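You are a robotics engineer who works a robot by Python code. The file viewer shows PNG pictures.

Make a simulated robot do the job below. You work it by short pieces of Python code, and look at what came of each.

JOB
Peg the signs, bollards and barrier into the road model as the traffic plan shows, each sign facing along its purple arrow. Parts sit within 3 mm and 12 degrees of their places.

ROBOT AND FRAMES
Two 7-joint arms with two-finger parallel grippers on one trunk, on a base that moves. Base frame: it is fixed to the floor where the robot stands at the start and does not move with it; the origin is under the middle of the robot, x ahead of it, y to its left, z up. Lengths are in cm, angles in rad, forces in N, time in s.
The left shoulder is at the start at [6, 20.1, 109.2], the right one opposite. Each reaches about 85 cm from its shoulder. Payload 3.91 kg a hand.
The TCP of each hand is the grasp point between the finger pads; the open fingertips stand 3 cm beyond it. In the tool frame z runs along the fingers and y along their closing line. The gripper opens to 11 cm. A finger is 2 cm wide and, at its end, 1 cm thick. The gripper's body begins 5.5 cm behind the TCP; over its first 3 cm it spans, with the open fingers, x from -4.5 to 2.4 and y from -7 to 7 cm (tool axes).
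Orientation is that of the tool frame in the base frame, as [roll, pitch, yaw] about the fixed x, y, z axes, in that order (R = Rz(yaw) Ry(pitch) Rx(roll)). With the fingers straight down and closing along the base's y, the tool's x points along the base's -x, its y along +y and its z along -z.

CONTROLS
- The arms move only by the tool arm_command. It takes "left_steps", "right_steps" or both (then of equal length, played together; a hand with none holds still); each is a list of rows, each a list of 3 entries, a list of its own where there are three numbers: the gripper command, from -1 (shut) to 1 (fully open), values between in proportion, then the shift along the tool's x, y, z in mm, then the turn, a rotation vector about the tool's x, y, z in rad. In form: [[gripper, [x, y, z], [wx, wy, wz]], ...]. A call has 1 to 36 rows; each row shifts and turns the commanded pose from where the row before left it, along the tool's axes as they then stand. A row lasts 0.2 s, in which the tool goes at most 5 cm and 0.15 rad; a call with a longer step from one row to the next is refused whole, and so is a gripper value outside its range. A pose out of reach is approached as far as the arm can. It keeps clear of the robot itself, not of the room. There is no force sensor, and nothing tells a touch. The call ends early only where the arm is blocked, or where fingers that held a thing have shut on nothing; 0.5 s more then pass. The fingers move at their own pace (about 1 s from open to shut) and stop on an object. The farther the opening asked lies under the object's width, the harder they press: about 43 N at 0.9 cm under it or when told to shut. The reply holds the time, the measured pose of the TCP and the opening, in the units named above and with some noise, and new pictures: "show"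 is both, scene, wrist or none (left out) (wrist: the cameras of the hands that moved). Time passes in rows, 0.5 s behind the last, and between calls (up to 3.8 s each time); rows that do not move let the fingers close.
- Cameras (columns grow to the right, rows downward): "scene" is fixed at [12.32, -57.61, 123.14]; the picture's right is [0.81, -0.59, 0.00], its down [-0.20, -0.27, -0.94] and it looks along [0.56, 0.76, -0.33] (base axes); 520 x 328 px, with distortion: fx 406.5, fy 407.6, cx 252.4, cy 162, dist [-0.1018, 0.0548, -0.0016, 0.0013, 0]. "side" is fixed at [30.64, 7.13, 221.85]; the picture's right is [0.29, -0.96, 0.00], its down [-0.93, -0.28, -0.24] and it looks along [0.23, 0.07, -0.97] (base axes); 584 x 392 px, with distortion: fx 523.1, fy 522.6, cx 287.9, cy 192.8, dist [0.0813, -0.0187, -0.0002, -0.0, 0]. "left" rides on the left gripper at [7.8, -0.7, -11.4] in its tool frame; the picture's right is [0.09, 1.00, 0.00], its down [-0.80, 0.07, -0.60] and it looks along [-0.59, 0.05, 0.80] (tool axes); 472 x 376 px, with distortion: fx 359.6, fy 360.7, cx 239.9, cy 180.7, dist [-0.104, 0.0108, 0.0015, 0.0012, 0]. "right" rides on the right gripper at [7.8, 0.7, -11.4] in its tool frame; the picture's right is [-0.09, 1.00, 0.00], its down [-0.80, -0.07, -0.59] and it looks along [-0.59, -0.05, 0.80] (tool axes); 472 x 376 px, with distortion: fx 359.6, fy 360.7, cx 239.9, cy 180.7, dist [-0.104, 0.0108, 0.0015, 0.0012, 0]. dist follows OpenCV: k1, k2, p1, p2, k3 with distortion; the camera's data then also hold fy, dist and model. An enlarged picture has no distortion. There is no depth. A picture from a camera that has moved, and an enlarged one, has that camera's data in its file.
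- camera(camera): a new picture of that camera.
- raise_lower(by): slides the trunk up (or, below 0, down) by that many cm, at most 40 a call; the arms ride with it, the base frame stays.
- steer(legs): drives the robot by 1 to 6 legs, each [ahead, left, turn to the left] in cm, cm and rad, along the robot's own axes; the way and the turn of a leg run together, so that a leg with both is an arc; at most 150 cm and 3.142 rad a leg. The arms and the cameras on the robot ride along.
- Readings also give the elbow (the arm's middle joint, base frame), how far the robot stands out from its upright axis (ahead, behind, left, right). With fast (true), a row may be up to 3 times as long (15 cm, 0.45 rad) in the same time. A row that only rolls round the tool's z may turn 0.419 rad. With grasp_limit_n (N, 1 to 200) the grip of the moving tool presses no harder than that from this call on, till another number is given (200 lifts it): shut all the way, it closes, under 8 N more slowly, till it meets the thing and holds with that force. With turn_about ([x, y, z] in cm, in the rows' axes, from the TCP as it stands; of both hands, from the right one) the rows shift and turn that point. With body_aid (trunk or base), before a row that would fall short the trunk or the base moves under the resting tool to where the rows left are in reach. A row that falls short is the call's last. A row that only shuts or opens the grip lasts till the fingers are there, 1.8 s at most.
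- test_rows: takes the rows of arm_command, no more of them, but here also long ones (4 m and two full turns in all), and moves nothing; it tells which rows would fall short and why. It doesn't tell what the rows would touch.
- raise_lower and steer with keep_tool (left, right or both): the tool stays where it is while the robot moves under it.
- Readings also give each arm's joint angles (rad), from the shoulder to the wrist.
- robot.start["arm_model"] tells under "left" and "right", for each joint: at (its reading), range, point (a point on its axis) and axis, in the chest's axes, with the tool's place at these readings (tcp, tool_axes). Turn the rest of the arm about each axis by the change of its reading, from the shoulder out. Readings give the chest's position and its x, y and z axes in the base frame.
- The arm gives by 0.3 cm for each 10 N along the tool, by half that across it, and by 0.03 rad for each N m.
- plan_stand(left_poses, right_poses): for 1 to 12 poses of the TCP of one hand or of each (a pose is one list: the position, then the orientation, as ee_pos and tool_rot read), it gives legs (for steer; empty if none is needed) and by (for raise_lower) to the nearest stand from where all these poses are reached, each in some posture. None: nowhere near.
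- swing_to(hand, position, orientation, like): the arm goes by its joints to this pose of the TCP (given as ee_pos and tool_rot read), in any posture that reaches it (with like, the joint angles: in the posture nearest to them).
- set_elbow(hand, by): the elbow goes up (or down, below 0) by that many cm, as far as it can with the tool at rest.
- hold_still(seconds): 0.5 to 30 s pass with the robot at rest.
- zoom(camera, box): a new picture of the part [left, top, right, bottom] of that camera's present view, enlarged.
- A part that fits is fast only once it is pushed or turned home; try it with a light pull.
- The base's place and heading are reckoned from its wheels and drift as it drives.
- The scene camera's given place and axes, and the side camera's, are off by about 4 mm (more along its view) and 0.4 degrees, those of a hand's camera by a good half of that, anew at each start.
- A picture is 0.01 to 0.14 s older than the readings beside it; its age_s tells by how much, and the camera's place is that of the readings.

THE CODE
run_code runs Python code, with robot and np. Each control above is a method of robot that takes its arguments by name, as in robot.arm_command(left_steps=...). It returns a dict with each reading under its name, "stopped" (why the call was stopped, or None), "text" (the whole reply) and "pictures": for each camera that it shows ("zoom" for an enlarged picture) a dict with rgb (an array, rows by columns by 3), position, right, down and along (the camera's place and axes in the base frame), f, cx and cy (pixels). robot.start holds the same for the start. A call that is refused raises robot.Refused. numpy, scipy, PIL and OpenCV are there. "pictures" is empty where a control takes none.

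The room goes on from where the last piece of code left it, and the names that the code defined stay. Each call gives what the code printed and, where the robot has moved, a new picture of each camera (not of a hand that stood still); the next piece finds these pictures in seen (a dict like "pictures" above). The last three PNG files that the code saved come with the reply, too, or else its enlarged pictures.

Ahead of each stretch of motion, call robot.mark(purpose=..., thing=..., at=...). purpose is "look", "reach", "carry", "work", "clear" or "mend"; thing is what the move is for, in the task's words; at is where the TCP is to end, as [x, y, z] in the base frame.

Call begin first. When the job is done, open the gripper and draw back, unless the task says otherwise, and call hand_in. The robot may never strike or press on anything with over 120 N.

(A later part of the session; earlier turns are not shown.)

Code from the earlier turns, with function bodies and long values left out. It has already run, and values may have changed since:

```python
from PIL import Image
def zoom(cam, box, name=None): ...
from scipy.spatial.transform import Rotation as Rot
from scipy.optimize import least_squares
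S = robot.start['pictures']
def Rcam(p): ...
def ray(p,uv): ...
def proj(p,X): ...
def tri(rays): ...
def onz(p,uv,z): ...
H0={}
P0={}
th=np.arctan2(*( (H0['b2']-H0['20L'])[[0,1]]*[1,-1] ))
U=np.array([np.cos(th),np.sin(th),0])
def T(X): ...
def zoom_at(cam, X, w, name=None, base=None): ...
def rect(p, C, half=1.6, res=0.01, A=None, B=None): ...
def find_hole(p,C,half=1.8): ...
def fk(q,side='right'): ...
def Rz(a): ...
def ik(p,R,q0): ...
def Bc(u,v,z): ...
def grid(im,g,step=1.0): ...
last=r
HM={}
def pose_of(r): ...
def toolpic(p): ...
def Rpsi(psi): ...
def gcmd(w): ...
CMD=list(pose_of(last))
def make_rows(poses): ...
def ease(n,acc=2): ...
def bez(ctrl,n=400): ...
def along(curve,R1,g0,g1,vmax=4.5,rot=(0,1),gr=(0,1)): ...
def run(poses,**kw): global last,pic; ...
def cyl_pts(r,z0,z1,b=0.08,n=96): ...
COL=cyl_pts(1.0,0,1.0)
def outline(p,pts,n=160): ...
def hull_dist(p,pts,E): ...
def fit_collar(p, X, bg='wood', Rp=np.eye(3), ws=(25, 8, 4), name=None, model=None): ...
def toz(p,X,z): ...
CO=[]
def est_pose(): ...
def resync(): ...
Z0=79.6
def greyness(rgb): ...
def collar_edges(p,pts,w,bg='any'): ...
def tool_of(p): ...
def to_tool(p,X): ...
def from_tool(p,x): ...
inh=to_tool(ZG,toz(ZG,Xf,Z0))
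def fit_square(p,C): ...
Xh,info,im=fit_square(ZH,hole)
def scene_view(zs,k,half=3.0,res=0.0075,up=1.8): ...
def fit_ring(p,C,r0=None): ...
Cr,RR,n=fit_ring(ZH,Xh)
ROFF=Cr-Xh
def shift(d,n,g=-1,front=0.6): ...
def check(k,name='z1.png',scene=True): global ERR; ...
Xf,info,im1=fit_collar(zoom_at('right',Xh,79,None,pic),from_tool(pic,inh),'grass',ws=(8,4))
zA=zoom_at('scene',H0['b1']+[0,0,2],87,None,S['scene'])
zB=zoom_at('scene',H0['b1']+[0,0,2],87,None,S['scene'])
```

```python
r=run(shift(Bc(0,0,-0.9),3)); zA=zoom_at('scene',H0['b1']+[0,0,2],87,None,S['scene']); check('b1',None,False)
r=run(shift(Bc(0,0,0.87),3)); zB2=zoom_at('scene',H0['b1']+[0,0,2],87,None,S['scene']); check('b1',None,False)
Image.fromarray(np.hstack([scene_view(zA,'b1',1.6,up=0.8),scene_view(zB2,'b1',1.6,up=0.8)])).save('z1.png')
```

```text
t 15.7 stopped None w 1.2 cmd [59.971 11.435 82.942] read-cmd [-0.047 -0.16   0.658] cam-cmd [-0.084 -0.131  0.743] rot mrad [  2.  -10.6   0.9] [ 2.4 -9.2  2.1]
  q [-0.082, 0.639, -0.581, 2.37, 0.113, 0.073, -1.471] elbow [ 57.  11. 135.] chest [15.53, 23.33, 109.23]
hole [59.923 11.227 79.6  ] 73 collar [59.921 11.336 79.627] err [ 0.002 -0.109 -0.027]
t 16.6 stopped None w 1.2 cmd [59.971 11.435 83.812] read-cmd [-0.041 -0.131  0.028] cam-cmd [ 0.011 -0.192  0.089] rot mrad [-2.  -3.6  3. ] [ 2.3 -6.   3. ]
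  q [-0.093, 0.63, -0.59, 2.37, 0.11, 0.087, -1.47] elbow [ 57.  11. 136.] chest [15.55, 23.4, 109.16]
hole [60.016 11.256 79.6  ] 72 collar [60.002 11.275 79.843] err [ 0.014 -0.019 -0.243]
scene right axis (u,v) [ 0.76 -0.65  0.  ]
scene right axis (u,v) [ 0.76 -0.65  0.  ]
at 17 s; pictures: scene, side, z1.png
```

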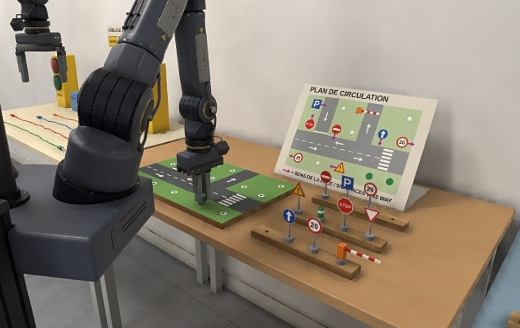

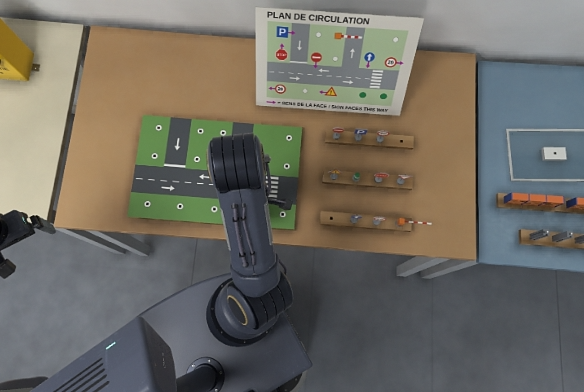

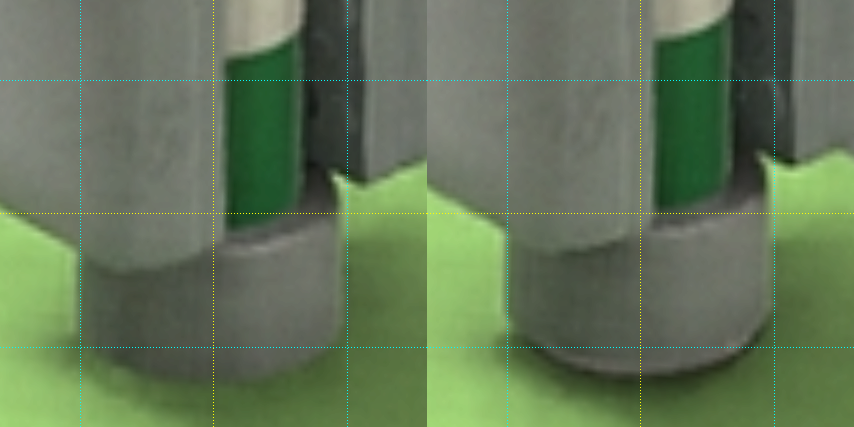

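```python
RK={}
for i,row in enumerate((('bolA','blue','20a','bar'),('warn','bolB','STOP','yield'),('noentry','P','20b'))):
    for j,k in enumerate(row): RK[k]=np.array([60.03+11.98*i,-9.68-6.18*j])
HA={k:np.array([59.92,11.27])+(v[:2]-HM['b1'][:2])*0.995+[-0.004*(v[1]-12),0.003*(v[0]-61)] for k,v in HM.items()}
def part_pts(k,peg=False):
    g=lambda a,b,c:np.array(np.meshgrid(a,b,c)).reshape(3,-1).T; L=np.linspace
    P=[g([-1,0,1],[-1,0,1],[0,1])]
    if k.startswith('bol'): P.append(g([-.7,.7],[-.7,.7],L(1,3.8,4)))
    elif k=='bar': P+= [g([-.7,.7],[-.7,.7],L(1,4,4)),g([-.2,.2],L(-8.2,0,12),[3.1,3.6])]
    else: P+=[g([-.2,.2],[-.2,.2],L(1,7,7)),g([-.45,-.2],L(-2.1,2.1,6),L(4.1,8.2,6))]
    if peg: P.append(g([-.35,.35],[-.35,.35],[-1.05]))
    return np.vstack(P)
STAND={k:(v,0) for k,v in RK.items()}
def world_pts(k):
    xy,a=STAND[k]; return Bc(*xy,Z0)+part_pts(k)@Rz(th+np.radians(a)).T
PLAN=np.array([Bc(92.3+15*t,v,78+26.5*t) for t in np.linspace(0,1,28) for v in np.linspace(-28,14.5,40)])
def boxd(X,lo_,hi_): return np.linalg.norm(np.maximum(np.maximum(np.array(lo_)-X,X-np.array(hi_)),0),axis=1).min()
def clearance(poses,held=None,w=None):
    out={}; prev=(CMD[0],CMD[1],poses[0][2]); ob={k:world_pts(k) for k in STAND if k!=held}; ob['plan']=PLAN
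    for ps_ in poses:
        rv=Rot.from_matrix(ps_[1]@prev[1].T).as_rotvec()
        for f in (0.25,.5,.75,1):
            P=prev[0]+(ps_[0]-prev[0])*f; R=Rot.from_rotvec(rv*f).as_matrix()@prev[1]; h=(w or (ps_[2]+1)*5.5)/2
            for k,X in ob.items():
                x=(X-P)@R; xa=x.copy(); xa[:,1]=abs(xa[:,1])
                d=min(boxd(xa,[-1,h,0],[1,h+1.1,3]),boxd(xa,[-1.1,h,-5.5],[1.1,h+1.8,0.5]),boxd(x,[-4.5,-7,-8.5],[2.4,7,-5.5]),boxd(x,[-6,-7,-20],[6,7,-8.5]),boxd(x,[5,-2.5,-15],[11,4,-9]))
                if held: d=min(d,np.linalg.norm(x[:,None]-HELD[None],axis=2).min())
                out[k]=min(out.get(k,99),d)
        prev=ps_
    return {k:round(float(v),1) for k,v in out.items() if v<3.5}
def arch(a,b,ztop,za,zb,rad=5):
    # up from a to za, rounded over at ztop, straight down from zb to b
    d=(b-a)*[1,1,0]; L=np.linalg.norm(d); d/=L; rad=min(rad*2,L/2); at=lambda P,z:np.r_[P[:2],z]
    c=[bez([a,at(a,za)],30)[:-1],bez([at(a,za),at(a,ztop),at(a+d*rad,ztop)],80)[:-1]]
    if L>2*rad+.01: c.append(bez([at(a+d*rad,ztop),at(b-d*rad,ztop)],150)[:-1])
    c.append(bez([at(b-d*rad,ztop),at(b,ztop),at(b,zb)],80))
    if zb>b[2]+.01: c.append(bez([at(b,zb),b],30)[1:])
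    return np.vstack(c)
STAND['bolA']=(HA['b1'],0)
def plan_next(k,psi,hover,w_rel,w_in,za,ztop=Z0+13.5,zb=None,pre=None,rv=None):
    save=list(CMD); P=list(pre or [])
    if P: CMD[0]=P[-1][0]
    P.append((CMD[0].copy(),CMD[1].copy(),gcmd(w_rel)))
    b=Bc(*RK[k],Z0+hover)-BIAS; c=arch(CMD[0],b,ztop,za,zb or max(b[2],Z0+10))
    L=np.linalg.norm(np.diff(c,axis=0),axis=1).sum()
    P+=along(c,Rpsi(psi) if rv is None else rv,gcmd(w_rel),gcmd(w_in),vmax=4.5,rot=((za-CMD[0][2]+1.5)/L,1-(ztop-b[2]+3)/L))
    CMD[0],CMD[1]=save; print(len(P),clearance(P),robot.test_rows(right_steps=make_rows(P))['text']); return P
BIAS=Bc(-0.05,-0.14,-0.05)
poses=plan_next('bolB',90,7.5,3.0,3.0,Z0+7.5,pre=shift([0,0,-0.25],1))
```

```text
13 {'bolA': 0.0, 'warn': 1.4, 'bolB': 1.1, 'STOP': 3.3} every row is in reach
at 17 s; pictures: scene, side
```

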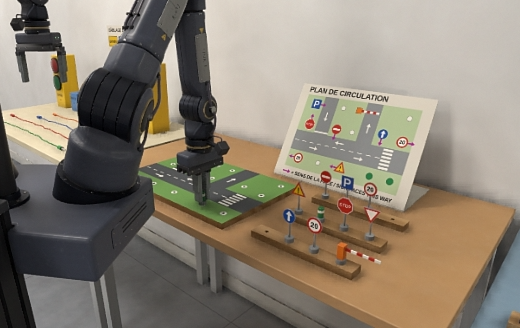

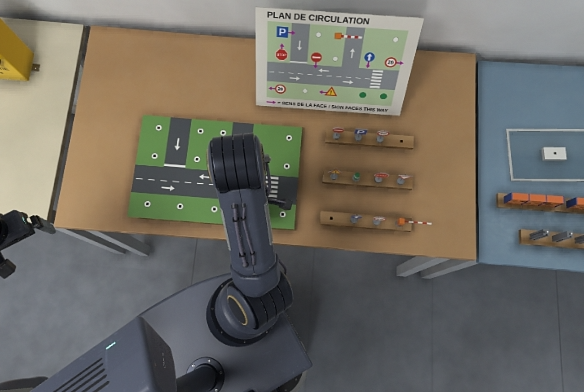

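```python
fl=lambda X:[round(float(x),2) for x in X]
def release(thing,w,ztcp,pre=None):
    b=np.r_[CMD[0][:2],Z0+ztcp]; robot.mark(purpose='clear',thing=thing,at=fl(b))
    save=list(CMD); P=list(pre or [])
    if P: CMD[0]=P[-1][0]
    P.append((CMD[0].copy(),CMD[1].copy(),gcmd(w))); P+=along(bez([CMD[0],b]),CMD[1],gcmd(w),gcmd(w),vmax=4.5)
    CMD[0],CMD[1]=save; return run(P)
def turn_to(psi_from,psi):
    rv=np.array([0,0,np.radians(psi-psi_from)]); return rv
def reach(k,thing,psi0,psi,hover,grip_z,w0,w1,ztop=15,go=True):
    b=Bc(*RK[k],Z0+hover)-BIAS+(0 if k[:3] in('bol','bar') else -0.12*U); c=arch(CMD[0],b,Z0+ztop,CMD[0][2]+0.3,Z0+max(hover,11))
    L=np.linalg.norm(np.diff(c,axis=0),axis=1).sum()
    P=along(c,turn_to(psi0,psi),gcmd(w0),gcmd(w1),vmax=4.5,rot=(1.5/L,1-(ztop-hover+2)/L)); cl=clearance(P); t=robot.test_rows(right_steps=make_rows(P))['text']; print(len(P),cl,t)
    if go and min(cl.values(),default=9)>0.5 and t.startswith('every row'):
        robot.mark(purpose='reach',thing=thing,at=fl(np.r_[b[:2],Z0+grip_z])); return run(P)
    raise RuntimeError('not run')
def look_part(k,name='z1.png'):
    X=Bc(*RK[k],Z0); z=zoom_at('right',X+[0,0,.8],79,None,pic); Xf,info,im=fit_collar(z,X,name=name); Xz=toz(z,Xf,Z0); print(k,T(Xf),T(Xz),info,'in tool',to_tool(z,Xz)); CO.append((k,z,Xf)); return Xz
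release('bollard',3.0,7.6,pre=shift([0,0,-0.25],1))
reach('bolB','second bollard',90,90,7.5,4.15,3.0,3.0)
Xp=look_part('bolB')
zs=zoom_at('scene',H0['b1']+[0,0,2],87,'z2.png',S['scene'])
```

```text
t 18.4 stopped None w 3.0 cmd [59.971 11.435 87.2  ] read-cmd [-0.019 -0.074  0.16 ] cam-cmd [-0.056 -0.142  0.071] rot mrad [-2.  -3.6  3. ] [ 0.8 -6.7  4. ]
  q [-0.265, 0.518, -0.737, 2.382, 0.072, 0.22, -1.429] elbow [ 53.  10. 138.] chest [15.54, 23.39, 109.19]
11 {'bolA': 1.4, 'warn': 2.5, 'bolB': 1.1, 'STOP': 3.3} every row is in reach
t 21.4 stopped None w 3.0 cmd [ 72.06 -15.72  87.15] read-cmd [ 0.133  0.017 -0.03 ] cam-cmd [ 0.044 -0.142 -0.124] rot mrad [-2.  -3.6  3. ] [ 0.3 -4.   1.8]
  q [0.581, 0.576, -0.744, 1.737, 0.412, 0.656, -2.445] elbow [ 60.  -1. 132.] chest [15.68, 23.3, 109.23]
bolB [ 72.001 -16.005  79.626] [ 72.002 -15.995  79.6  ] (169, 182, 0.31) in tool [0.136 0.132 7.425]
at 21 s; pictures: scene, right, side, z1.png, z2.png
```

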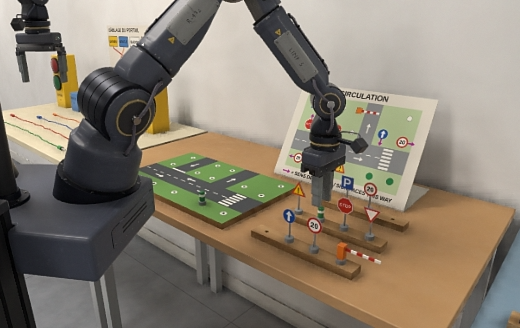

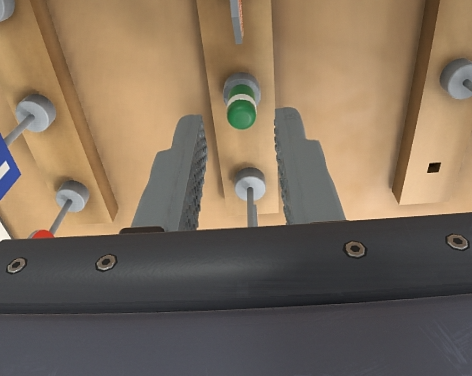

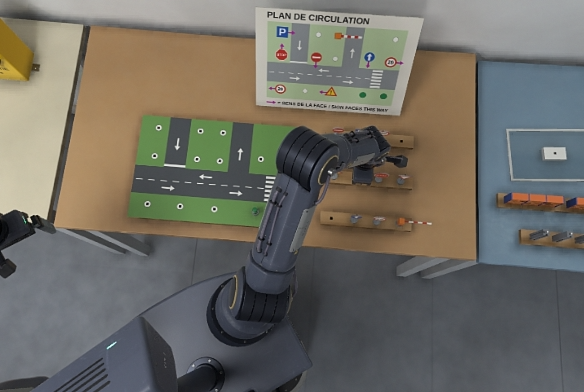

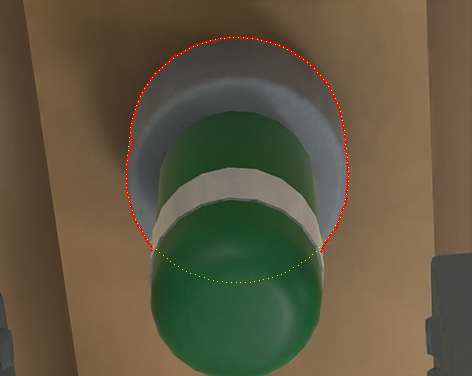

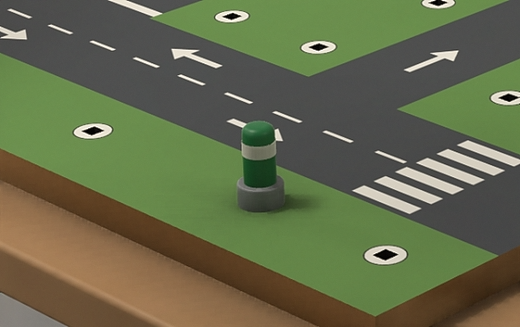

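```python
for k in ('warn','P','noentry'):
    X=look_part(k,None); print('   vs model',T(X)[:2]-RK[k])
def grasp(Xp,grip_z,w,off=0.0):
    Pk,Rk=tool_of(pic); d=Xp+off*U-(Pk+Rk@[0,0,grip_z]); print('down',T(d))
    P=shift(d,max(3,int(np.ceil(abs(d[2])/1.8))+1),gcmd(w),front=0.4); P.append((P[-1][0],P[-1][1],-1)); return run(P)
def in_hand(Xp,name='z2.png'):
    z=zoom_at('right',Xp+[0,0,.8],90,None,pic); Xf,info,im=fit_collar(z,Xp,ws=(16,6,4),name=name)
    E=collar_edges(z,Xf+COL,4,'wood'); s=least_squares(lambda x:hull_dist(z,np.r_[x,Z0]+COL,E),toz(z,Xf,Z0)[:2],loss='cauchy',f_scale=0.6,diff_step=1e-6)
    a=to_tool(z,toz(z,Xf,Z0)); b=to_tool(z,np.r_[s.x,Z0]); print('in hand',a,b,'free z',round(Xf[2],2),info); return b
def carry(k,hk,thing,dpsi,top=12.0,h=3.0,zb=6,lift=9.0):
    global HELD,Xh
    Pk,Rk=tool_of(pic); HELD=inh+part_pts(k,True)@Rz(th).T@Rk
    rv=np.array([0,0,np.radians(dpsi)]); Xh=Bc(*HA[hk],Z0); b=Xh+[0,0,h]-Rz(rv[2])@Rk@inh-BIAS; gz=Z0+inh[2]
    c=arch(CMD[0],b,gz+top,gz+lift,gz+zb); L=np.linalg.norm(np.diff(c,axis=0),axis=1).sum()
    P=[(CMD[0]+[0,0,0.7],CMD[1].copy(),-1)]; c=c[np.argmax(c[:,2]>CMD[0][2]+0.7):]
    P+=along(c,rv,-1,-1,vmax=4.5,rot=(lift/L,1-(zb-h+1)/L)); cl=clearance(P,k,last['right_gripper_width']); t=robot.test_rows(right_steps=make_rows(P))['text']; print(len(P),cl,t)
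    if min(cl.values(),default=9)>0.9 and t.startswith('every row'):
        robot.mark(purpose='carry',thing=thing,at=fl(b-[0,0,h])); return run(P)
    raise RuntimeError('not run')
def look_hole(hk,scene=True):
    global Xh,ERR,RR,ROFF
    z=zoom_at('right',Xh+[0,0,1],100,'z1.png',pic); Xh,info,_=fit_square(z,Xh); Cr,RR,n=fit_ring(z,Xh); ROFF=Cr-Xh
    c=from_tool(z,inh); ERR=Xh-c; print('hole',T(Xh),'vs model',T(Xh)[:2]-HA[hk],info,'ring',T(ROFF),RR,n,'err',T(ERR))
    E=collar_edges(z,c+COL,8,'any'); s=least_squares(lambda x:hull_dist(z,np.r_[x,c[2]]+COL,E),c[:2],loss='cauchy',f_scale=0.8,diff_step=1e-6); print('collar moved in hand',T(np.r_[s.x-c[:2],0]),len(E),np.median(abs(s.fun)).round(2))
    if scene:
        zs=zoom_at('scene',H0[hk]+[0,0,2],87,None,S['scene']); Image.fromarray(scene_view(zs,hk,2.6,up=1.9)).save('z3.png')
    return np.r_[s.x-c[:2],0]
grasp(Xp,4.15,3.0); inh=in_hand(Xp)
assert 1.0<last['right_gripper_width']<1.45
carry('bolB','b2','second bollard',0,zb=4); look_hole('b2')
```

```text
warn [71.996 -9.869 79.7  ] [71.999 -9.796 79.6  ] (215, 225, 0.29) in tool [-6.063  0.13   7.427]
   vs model [-0.011 -0.116]
P [ 83.927 -16.019  79.647] [ 83.958 -16.     79.6  ] (225, 225, 0.43) in tool [  0.15  -11.824   7.473]
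   vs model [-0.032 -0.14 ]
noentry [83.915 -9.865 79.659] [83.955 -9.822 79.6  ] (225, 226, 0.45) in tool [ -6.029 -11.826   7.475]
   vs model [-0.035 -0.142]
down [-0.119 -0.135 -3.276]
t 23.3 stopped None w 1.2 cmd [ 71.941 -15.855  83.874] read-cmd [ 0.048 -0.183 -0.004] cam-cmd [ 0.076 -0.041 -0.111] rot mrad [-2.  -3.6  3. ] [ 1.1 -4.4  2. ]
  q [0.658, 0.644, -0.672, 1.73, 0.459, 0.588, -2.489] elbow [ 61.  -2. 130.] chest [15.69, 23.3, 109.23]
in hand [-0.069  0.007  4.163] [-0.059  0.007  4.162] free z 79.73 (76, 78, 0.25)
12 {'warn': 1.7, 'STOP': 2.4} every row is in reach
t 26.1 stopped None w 1.2 cmd [59.996  3.839 86.812] read-cmd [ 0.027 -0.019 -0.002] cam-cmd [ 0.045 -0.092 -0.169] rot mrad [-2.  -1.6  2.9] [-0.1 -5.3  2.8]
  q [0.058, 0.421, -0.716, 2.393, 0.03, 0.19, -1.705] elbow [ 54.   4. 138.] chest [15.65, 23.33, 109.19]
hole [60.026  3.763 79.6  ] vs model [ 0.068 -0.   ] (np.float64(0.755), np.float64(0.687), -0.0004) ring [-0.012  0.022  0.   ] 0.8612 128 err [-0.03  -0.043 -2.881]
collar moved in hand [-0.006 -0.01   0.   ] 35 0.23
scene right axis (u,v) [ 0.723 -0.691  0.   ]
at 26 s; pictures: scene, right, side, z2.png, z1.png, z3.png
```

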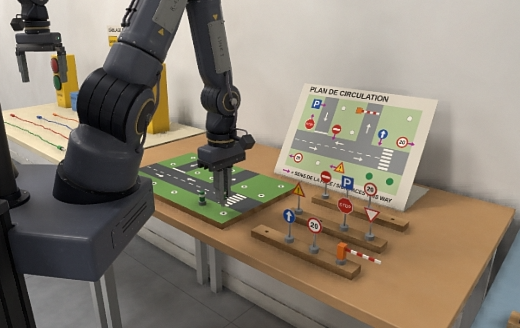

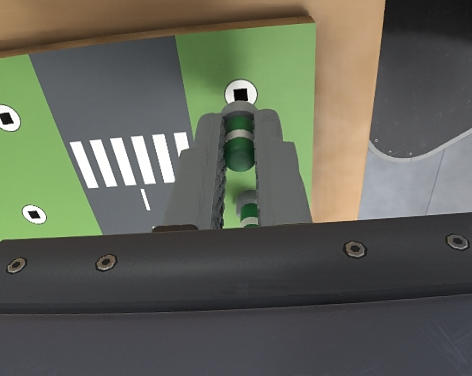

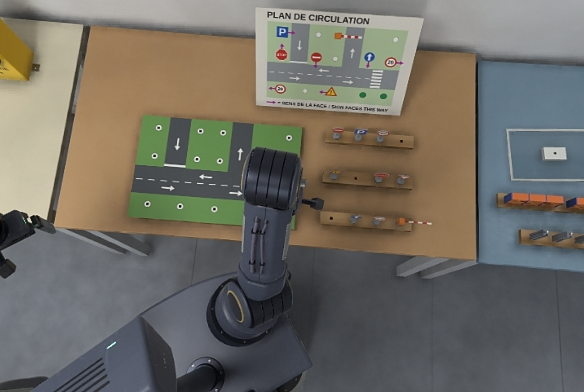

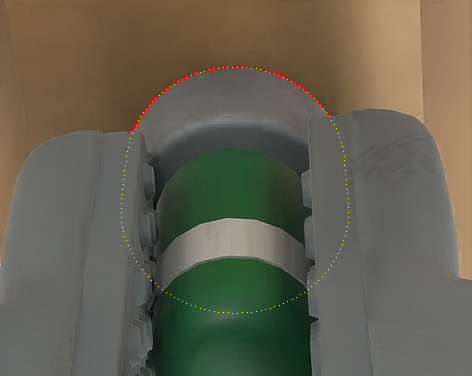

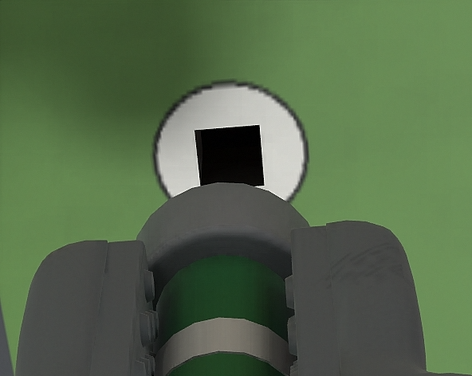

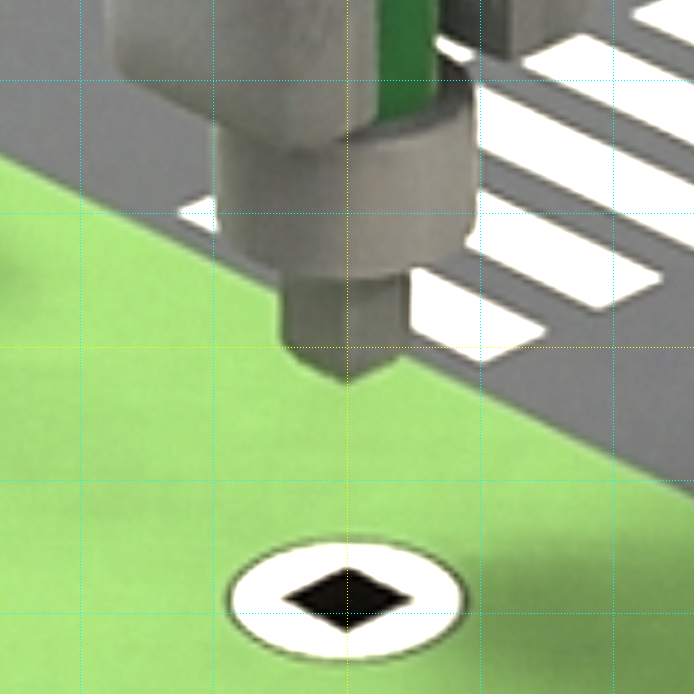

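```python
ROFF=Bc(-0.013,-0.013,0); RR=0.86
def look_hole(hk,scene=True):
    global Xh,ERR
    z=zoom_at('right',Xh+[0,0,1],100,'z1.png',pic)
    try: Xs,info,_=fit_square(z,Xh)
    except Exception: Xs,info=Xh,None
    if np.linalg.norm(Xs-Xh)>0.7: Xs=Xh
    Cr,rr,n=fit_ring(z,Xs); Cr,_,n=fit_ring(z,Cr,RR); Xh=Cr-ROFF
    c=from_tool(z,inh); ERR=Xh-c; print('hole',T(Xh),'vs model',T(Xh)[:2]-HA[hk],'square',T(Xs-Xh),info,'ring',rr,n,'err',T(ERR))
    E=collar_edges(z,c+COL,12,'any'); s=least_squares(lambda x:hull_dist(z,np.r_[x,c[2]]+COL,E),c[:2],loss='cauchy',f_scale=0.8,diff_step=1e-6); print('collar moved in hand',T(np.r_[s.x-c[:2],0]),len(E),np.median(abs(s.fun)).round(2))
    if scene:
        zs=zoom_at('scene',H0[hk]+[0,0,2],87,None,S['scene']); Image.fromarray(scene_view(zs,hk,2.6,up=1.9)).save('z3.png')
    return np.r_[s.x-c[:2],0]
def to_mouth(hk,h=1.2):
    run(shift(ERR+[0,0,h],3)); check(hk)
def push(hk,thing,over=0.25):
    robot.mark(purpose='work',thing=thing,at=fl(CMD[0]+ERR))
    P=[(CMD[0]+ERR*[1,1,0]-[0,0,0.08],CMD[1].copy(),-1)]
    for f in (0.25,0.55,0.85,1): P.append((CMD[0]+ERR*[1,1,0]+[0,0,(ERR[2]-over)*f],CMD[1].copy(),-1))
    run(P); Pe,Re=est_pose(); hgt=(Pe+Re@inh)[2]-Z0; print('collar height',round(hgt,3))
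    zoom_at('right',Xh+[0,0,1],90,'z1.png',pic); zs=zoom_at('scene',H0[hk]+[0,0,2],87,None,S['scene']); Image.fromarray(scene_view(zs,hk,2,up=1)).save('z3.png'); return hgt
look_hole('b2',False); to_mouth('b2')
if np.linalg.norm(ERR[:2])<0.2: push('b2','second bollard')
```

```text
hole [60.027  3.795 79.6  ] vs model [0.069 0.032] square [-0.    -0.034  0.   ] (np.float64(0.754), np.float64(0.687), 0.0007) ring 0.8612 128 err [-0.029 -0.011 -2.881]
collar moved in hand [-0.005 -0.012  0.   ] 35 0.27
t 27.0 stopped None w 1.2 cmd [59.967  3.829 85.131] read-cmd [0.021 0.071 0.009] cam-cmd [ 0.068 -0.036  0.033] rot mrad [-2.  -1.6  2.9] [ 1.4 -3.1  2.5]
  q [0.148, 0.475, -0.63, 2.389, 0.051, 0.127, -1.723] elbow [ 56.   4. 137.] chest [15.65, 23.34, 109.19]
hole [60.097  3.788 79.6  ] 96 collar [60.04   3.858 81.002] err [ 0.057 -0.07  -1.402]
scene right axis (u,v) [ 0.723 -0.691  0.   ]
t 28.2 stopped None w 1.2 cmd [60.023  3.759 83.479] read-cmd [-0.034 -0.044  0.331] cam-cmd [-0.06  -0.159  0.389] rot mrad [-2.  -3.6  3. ] [-0.7 -3.1  1.9]
  q [0.23, 0.52, -0.564, 2.379, 0.056, 0.079, -1.735] elbow [ 57.   4. 136.] chest [15.43, 23.38, 109.3]
collar height 0.076
scene right axis (u,v) [ 0.723 -0.691  0.   ]
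at 28 s; pictures: scene, right, side, z2.png, z1.png, z3.png
```

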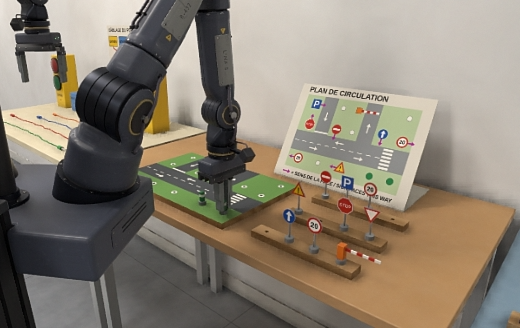

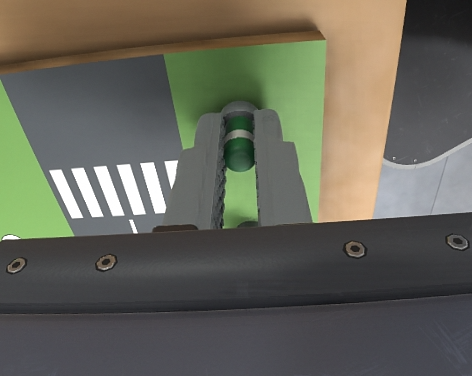

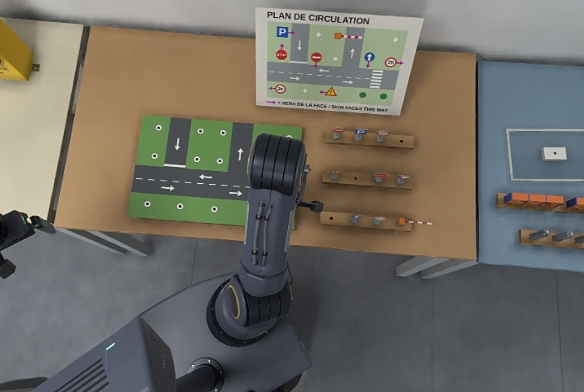

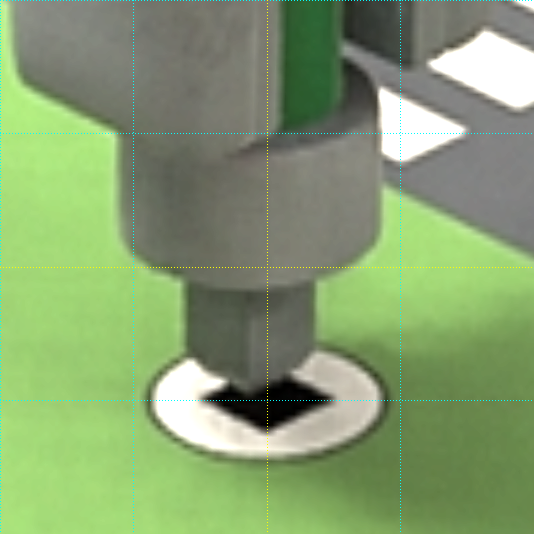

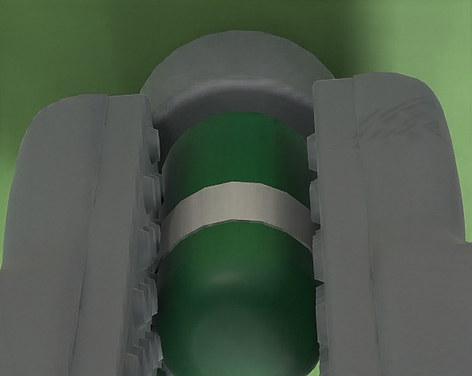

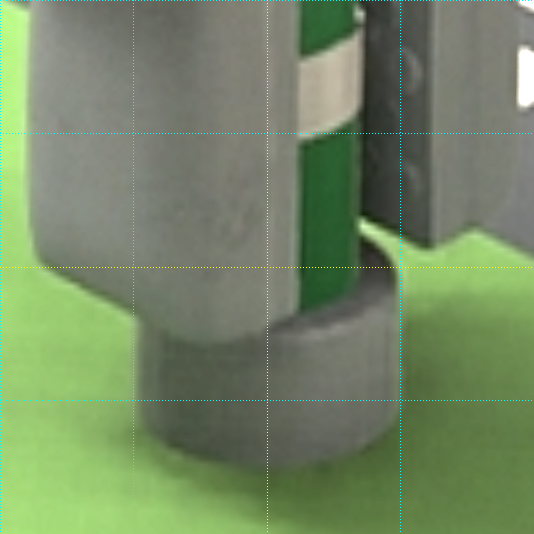

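```python
STAND['bolB']=(HA['b2'],0)
for k in RK: RK[k]+= [-0.02,-0.1]
BIAS=Bc(0.02,-0.08,-0.06)
release('second bollard',3.0,7.6)
reach('blue','blue arrow sign',90,90,10.5,7.2,3.0,2.6,ztop=14)
Xp=look_part('blue')
zoom_at('right',Xp+[0,0,4],130,'z2.png',pic);
zs=zoom_at('scene',P0['blue']+[0,0,4],87,'z3.png',S['scene'])
```

```text
t 30.6 stopped None w 3.03 cmd [60.023  3.759 87.2  ] read-cmd [-0.018 -0.211 -0.07 ] cam-cmd [-0.094 -0.179  0.125] rot mrad [-4.  -1.6  3. ] [ 0.2 -4.1  1.4]
  q [0.038, 0.403, -0.737, 2.395, 0.005, 0.206, -1.686] elbow [ 53.   5. 138.] chest [15.55, 23.3, 109.18]
8 {'blue': 1.0, '20a': 3.3, 'bolB': 1.4} every row is in reach
t 32.6 stopped None w 2.72 cmd [ 59.87 -15.88  90.16] read-cmd [ 0.155 -0.258 -0.16 ] cam-cmd [ 0.094 -0.313 -0.311] rot mrad [-1.  -1.6  2.9] [ 2.1 -3.8  2.8]
  q [0.572, 0.302, -0.876, 2.094, 0.347, 0.524, -2.641] elbow [ 52.  -3. 138.] chest [15.56, 23.26, 109.17]
blue [ 60.039 -16.039  79.572] [ 60.038 -16.049  79.6  ] (217, 217, 0.26) in tool [-0.122 -0.035 10.249]
at 33 s; pictures: scene, right, side, z1.png, z2.png, z3.png
```

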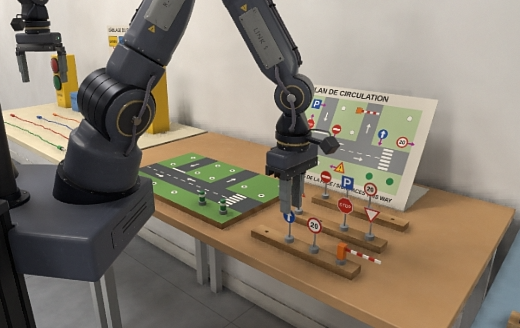

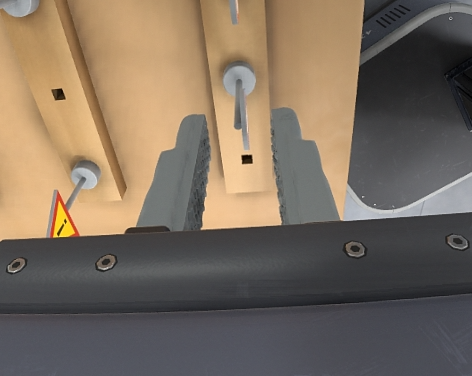

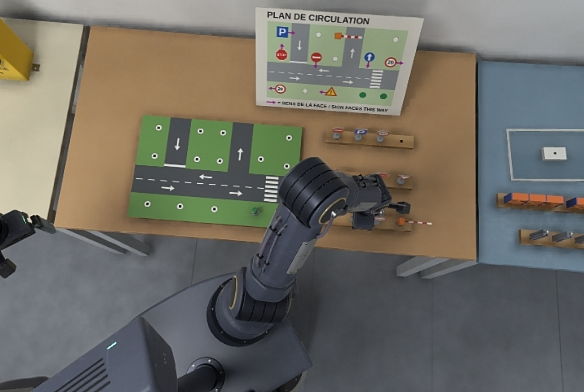

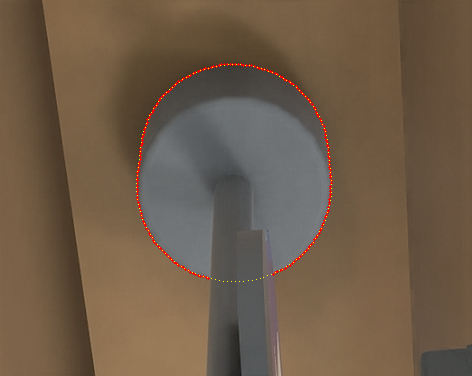

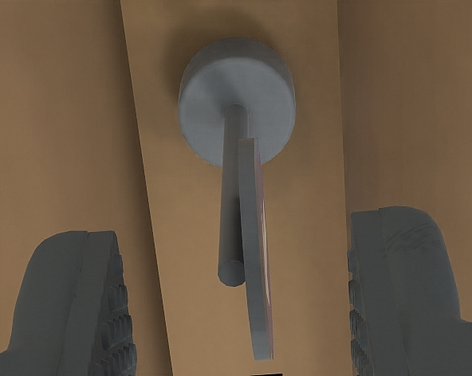

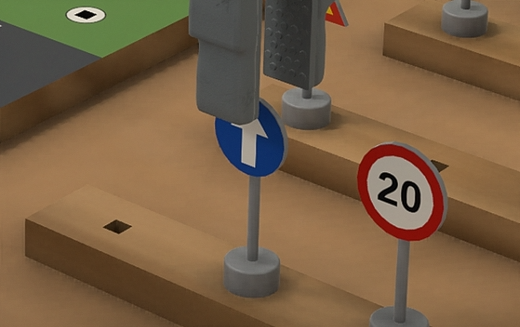

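```python
def grasp(Xp,grip_z,w,off=0.0,**kw):
    Pk,Rk=tool_of(pic); d=Xp+off*U-(Pk+Rk@[0,0,grip_z]); print('down',T(d))
    P=shift(d,max(3,int(np.ceil(abs(d[2])/1.8))+1),gcmd(w),front=0.4); P.append((P[-1][0],P[-1][1],-1)); return run(P,**kw)
grasp(Xp,7.2,2.6,-0.12,grasp_limit_n=20); inh=in_hand(Xp)
zoom_at('right',Xp+[0,0,4],150,'z1.png',pic);
zs=zoom_at('scene',P0['blue']+[0,0,3],87,'z3.png',S['scene'])
```

```text
down [-0.074  0.129 -3.049]
t 36.3 stopped None w 0.49 cmd [ 59.796 -15.751  87.111] read-cmd [ 0.193 -0.267 -0.051] cam-cmd [ 0.259 -0.313 -0.145] rot mrad [ 3.  -2.6  4.9] [ 2.  -2.2  4.1]
  q [0.705, 0.384, -0.749, 2.098, 0.463, 0.445, -2.744] elbow [ 55.  -4. 136.] chest [15.57, 23.25, 109.17]
in hand [-0.065 -0.057  7.367] [-0.056 -0.055  7.367] free z 79.74 (181, 184, 0.27)
at 36 s; pictures: scene, right, side, z2.png, z1.png, z3.png
```

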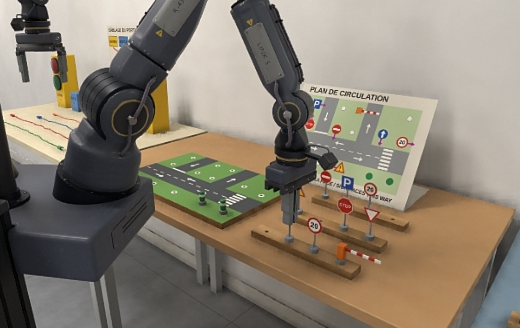

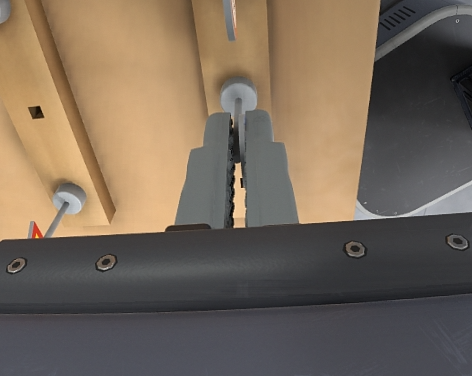

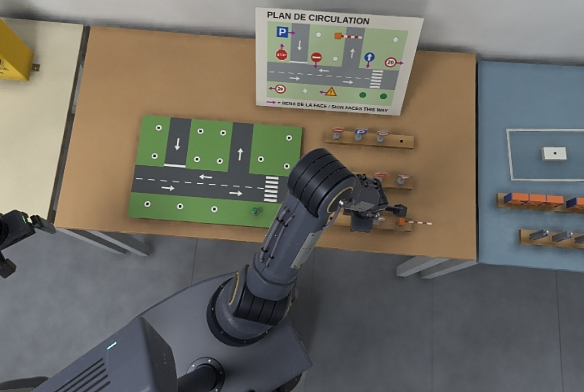

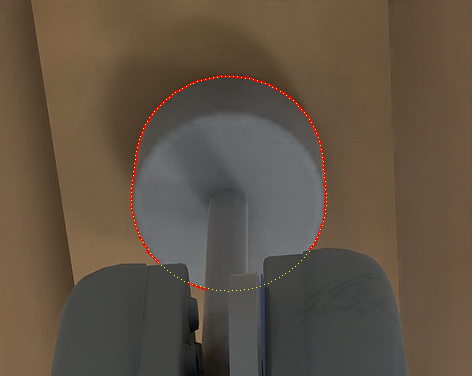

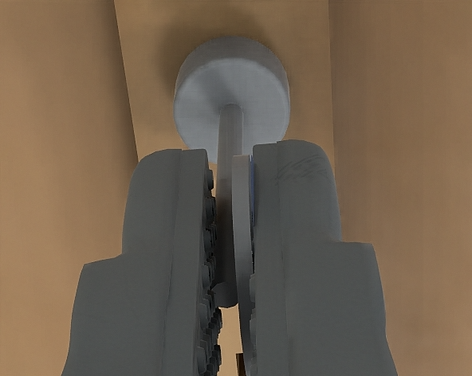

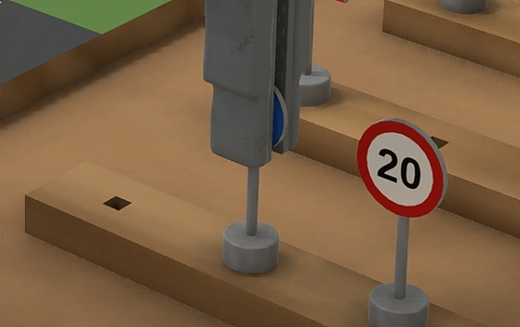

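```python
carry('blue','blue','blue arrow sign',0,top=6.5,h=2.8,zb=3.8,lift=2.5); dm=look_hole('blue')
```

```text
12 {'20a': 2.3} every row is in reach
t 39.1 stopped None w 0.49 cmd [75.331 11.349 89.827] read-cmd [-0.054 -0.042 -0.157] cam-cmd [-0.122  0.102 -0.145] rot mrad [ 3.  -0.6  4.9] [ 2.8 -1.4  2.8]
  q [-0.164, 0.663, -0.803, 1.85, 0.258, 0.635, -1.658] elbow [ 57.  13. 135.] chest [15.58, 23.34, 109.22]
hole [75.5   11.424 79.6  ] vs model [0.078 0.084] square [-0.001 -0.105  0.   ] (np.float64(0.756), np.float64(0.544), -0.001) ring 0.8616 118 err [ 0.225 -0.103 -2.714]
collar moved in hand [-0.006 -0.004  0.   ] 129 0.46
scene right axis (u,v) [ 0.682 -0.731  0.   ]
at 39 s; pictures: scene, right, side, z1.png, z3.png
```

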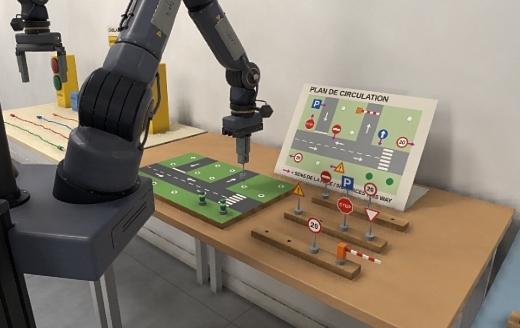

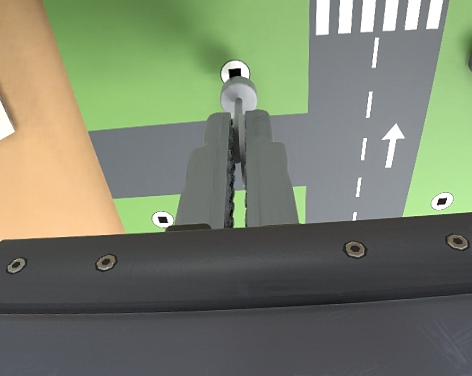

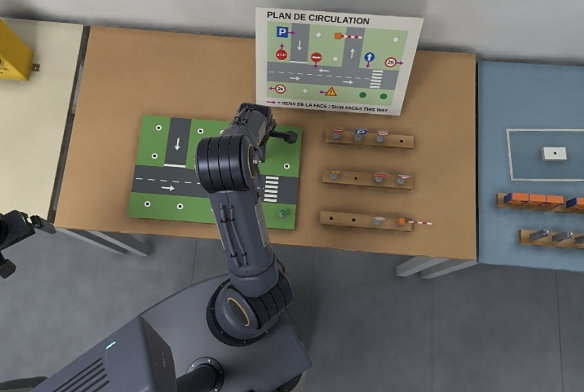

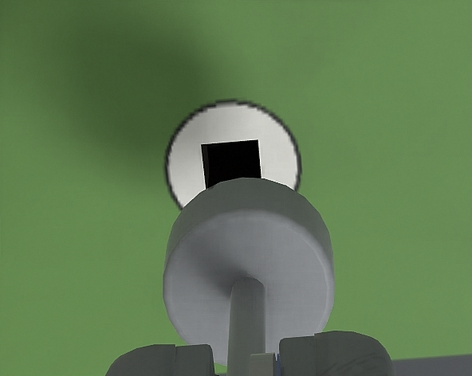

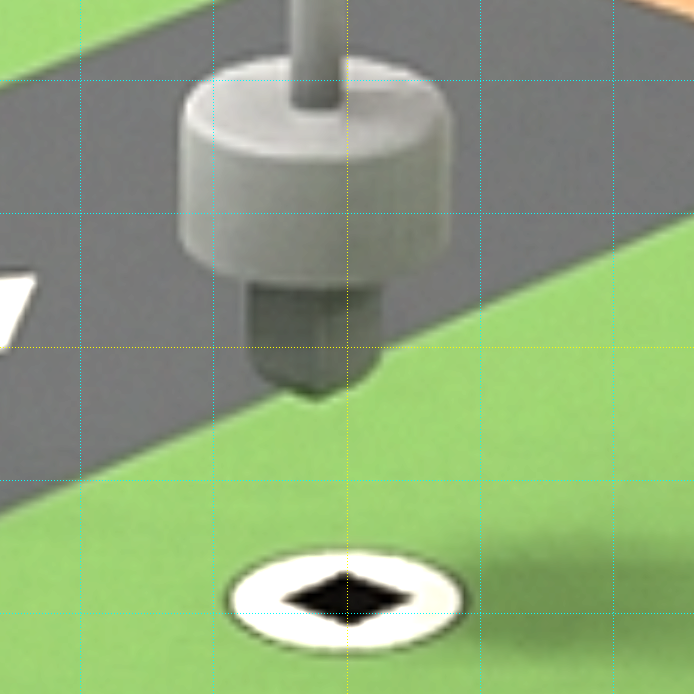

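```python
to_mouth('blue')
if np.linalg.norm(ERR[:2])<0.2: push('blue','blue arrow sign',0.2)
```

```text
t 40.1 stopped None w 0.49 cmd [75.556 11.246 88.312] read-cmd [-0.109  0.045 -0.022] cam-cmd [-0.116 -0.078  0.041] rot mrad [ 1.  -0.6  4.9] [ 4.2 -0.7  5.9]
  q [-0.12, 0.695, -0.77, 1.838, 0.276, 0.607, -1.676] elbow [ 58.  13. 135.] chest [15.57, 23.34, 109.22]
hole [75.408 11.37  79.6  ] 77 collar [75.5   11.256 80.987] err [-0.092  0.114 -1.387]
scene right axis (u,v) [ 0.682 -0.731  0.   ]
t 41.4 stopped None w 0.49 cmd [75.464 11.36  86.725] read-cmd [-0.025 -0.108  0.245] cam-cmd [ 0.009 -0.149  0.175] rot mrad [ 1.  -3.6  3.9] [ 2.1 -5.7  4.3]
  q [-0.089, 0.723, -0.74, 1.841, 0.29, 0.567, -1.686] elbow [ 58.  13. 134.] chest [15.48, 23.26, 109.21]
collar height -0.031
scene right axis (u,v) [ 0.682 -0.731  0.   ]
at 41 s; pictures: scene, right, side, z2.png, z1.png, z3.png
```

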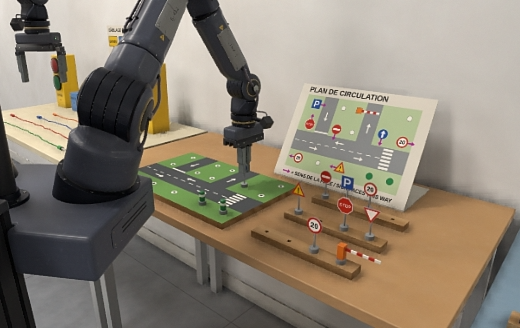

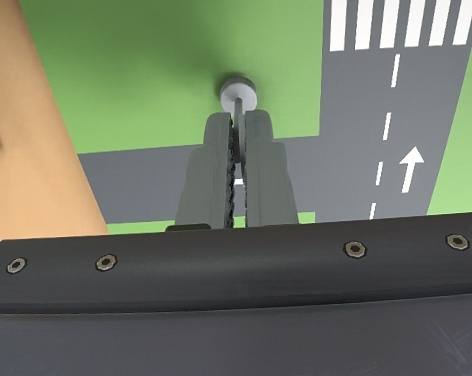

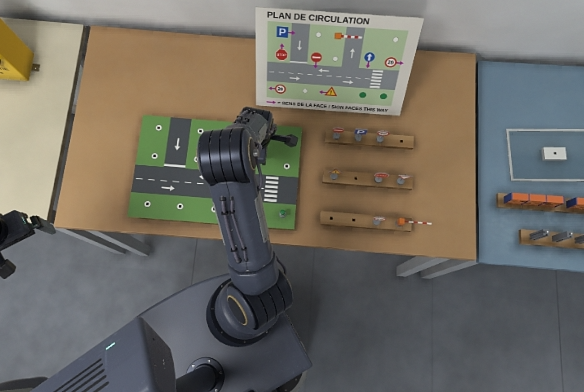

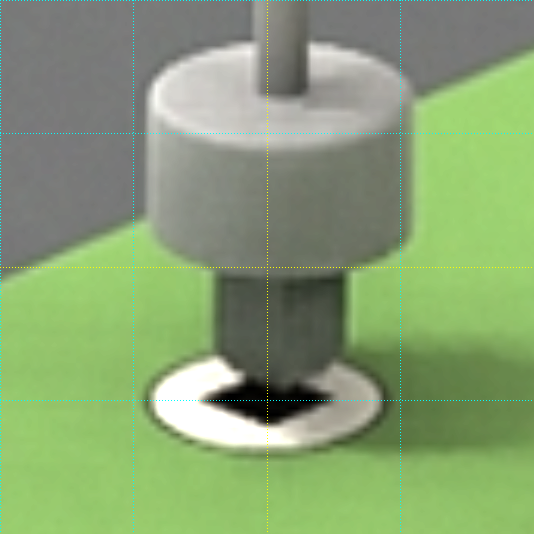

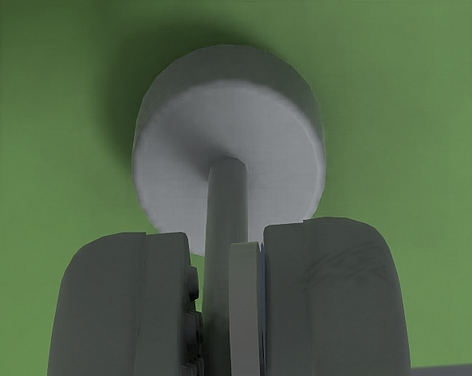

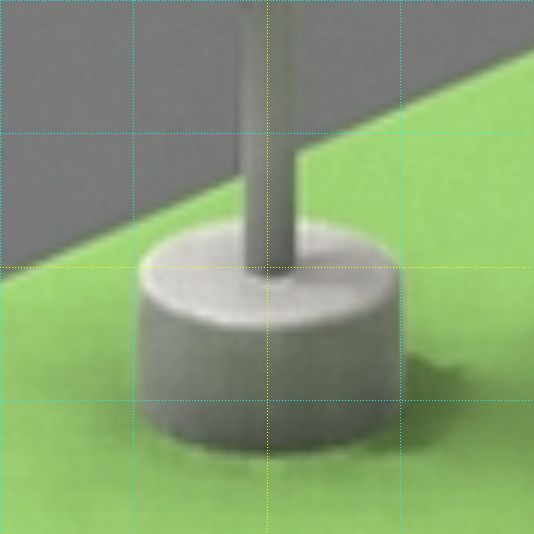

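```python
STAND['blue']=(HA['blue'],0)
release('blue arrow sign',2.6,11.6)
reach('noentry','no-entry sign',90,90,10.5,7.2,2.6,2.6,ztop=14)
Xp=look_part('noentry')
zs=zoom_at('scene',H0['blue']+[0,0,4],120,'z3.png',S['scene'])
```

```text
t 43.0 stopped None w 2.59 cmd [75.464 11.36  91.2  ] read-cmd [-0.097 -0.062 -0.17 ] cam-cmd [-0.055 -0.151 -0.172] rot mrad [ 3.  -3.6  3.9] [ 1.8 -4.2  3.8]
  q [-0.199, 0.641, -0.836, 1.84, 0.246, 0.672, -1.649] elbow [ 56.  13. 136.] chest [15.53, 23.27, 109.16]
8 {'blue': 1.0, 'noentry': 1.0, 'P': 3.3} every row is in reach
t 45.2 stopped None w 2.59 cmd [83.83 -9.7  90.16] read-cmd [-0.098 -0.067  0.01 ] cam-cmd [ 0.007 -0.081 -0.202] rot mrad [ 3.  -2.6  3.9] [ 3.4 -3.   2.2]
  q [0.433, 0.714, -0.737, 1.384, 0.337, 0.902, -2.119] elbow [ 63.   3. 130.] chest [15.55, 23.35, 109.13]
noentry [84.062 -9.712 79.705] [84.067 -9.674 79.6  ] (214, 217, 0.27) in tool [-0.072 -0.199 10.359]
at 45 s; pictures: scene, right, side, z1.png, z3.png
```

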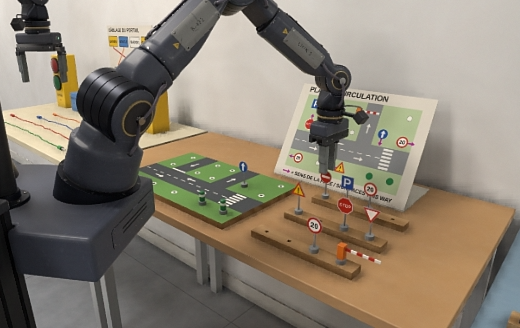

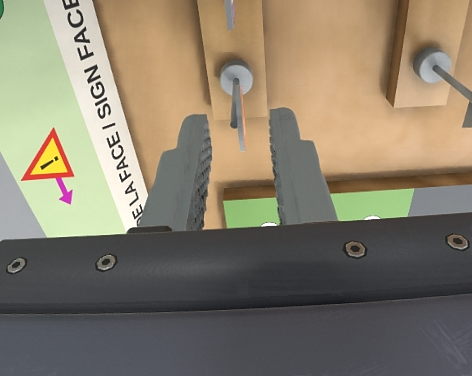

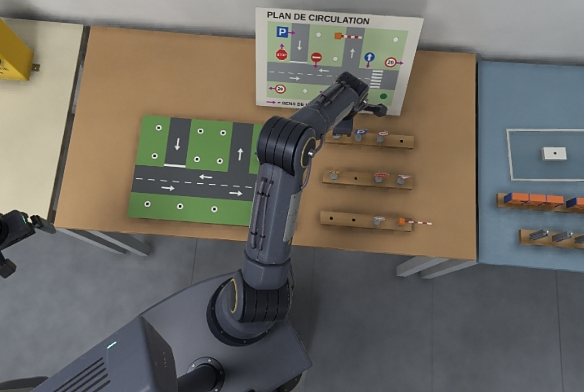

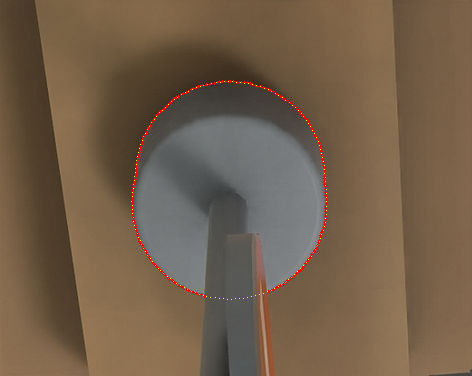

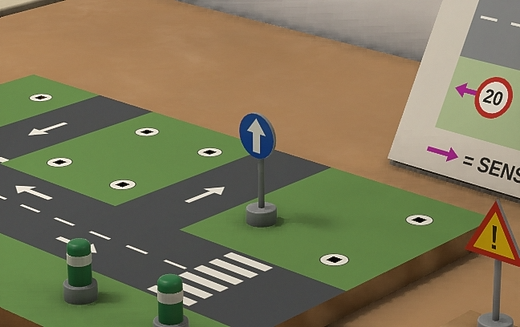

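```python
grasp(Xp,7.15,2.6,-0.1); inh=in_hand(Xp)
assert 0.35<last['right_gripper_width']<0.7
BIAS=Bc(-0.05,-0.06,-0.1)
carry('noentry','noentry','no-entry sign',0,top=11,h=2.8,zb=4,lift=2.5); dm=look_hole('noentry')
```

```text
down [ 0.107  0.083 -3.209]
t 47.6 stopped None w 0.51 cmd [83.937 -9.617 86.951] read-cmd [ 0.053 -0.092  0.059] cam-cmd [ 0.12  -0.102 -0.014] rot mrad [-2.  -2.6  1.9] [-3.3 -3.2  1.5]
  q [0.471, 0.773, -0.702, 1.379, 0.356, 0.843, -2.124] elbow [ 64.   3. 128.] chest [15.55, 23.35, 109.13]
in hand [-0.069 -0.056  7.337] [-0.057 -0.053  7.337] free z 79.79 (181, 184, 0.28)
15 {'blue': 2.9, 'P': 2.2} every row is in reach
t 51.2 stopped None w 0.52 cmd [73.798 29.379 89.836] read-cmd [-0.076  0.07   0.074] cam-cmd [-0.047 -0.017  0.014] rot mrad [2.  2.6 2.9] [2.8 0.8 3.1]
  q [-0.466, 0.885, -0.735, 1.658, 0.295, 0.749, -1.246] elbow [ 53.  22. 133.] chest [15.49, 23.41, 109.18]
hole [73.936 29.354 79.6  ] vs model [0.111 0.003] square [ 0.    -0.093  0.   ] (np.float64(0.756), np.float64(0.567), 0.001) ring 0.8636 121 err [ 0.138 -0.085 -2.913]
collar moved in hand [ 0.003 -0.004  0.   ] 126 0.51
scene right axis (u,v) [ 0.766 -0.643  0.   ]
at 51 s; pictures: scene, right, side, z2.png, z1.png, z3.png
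```

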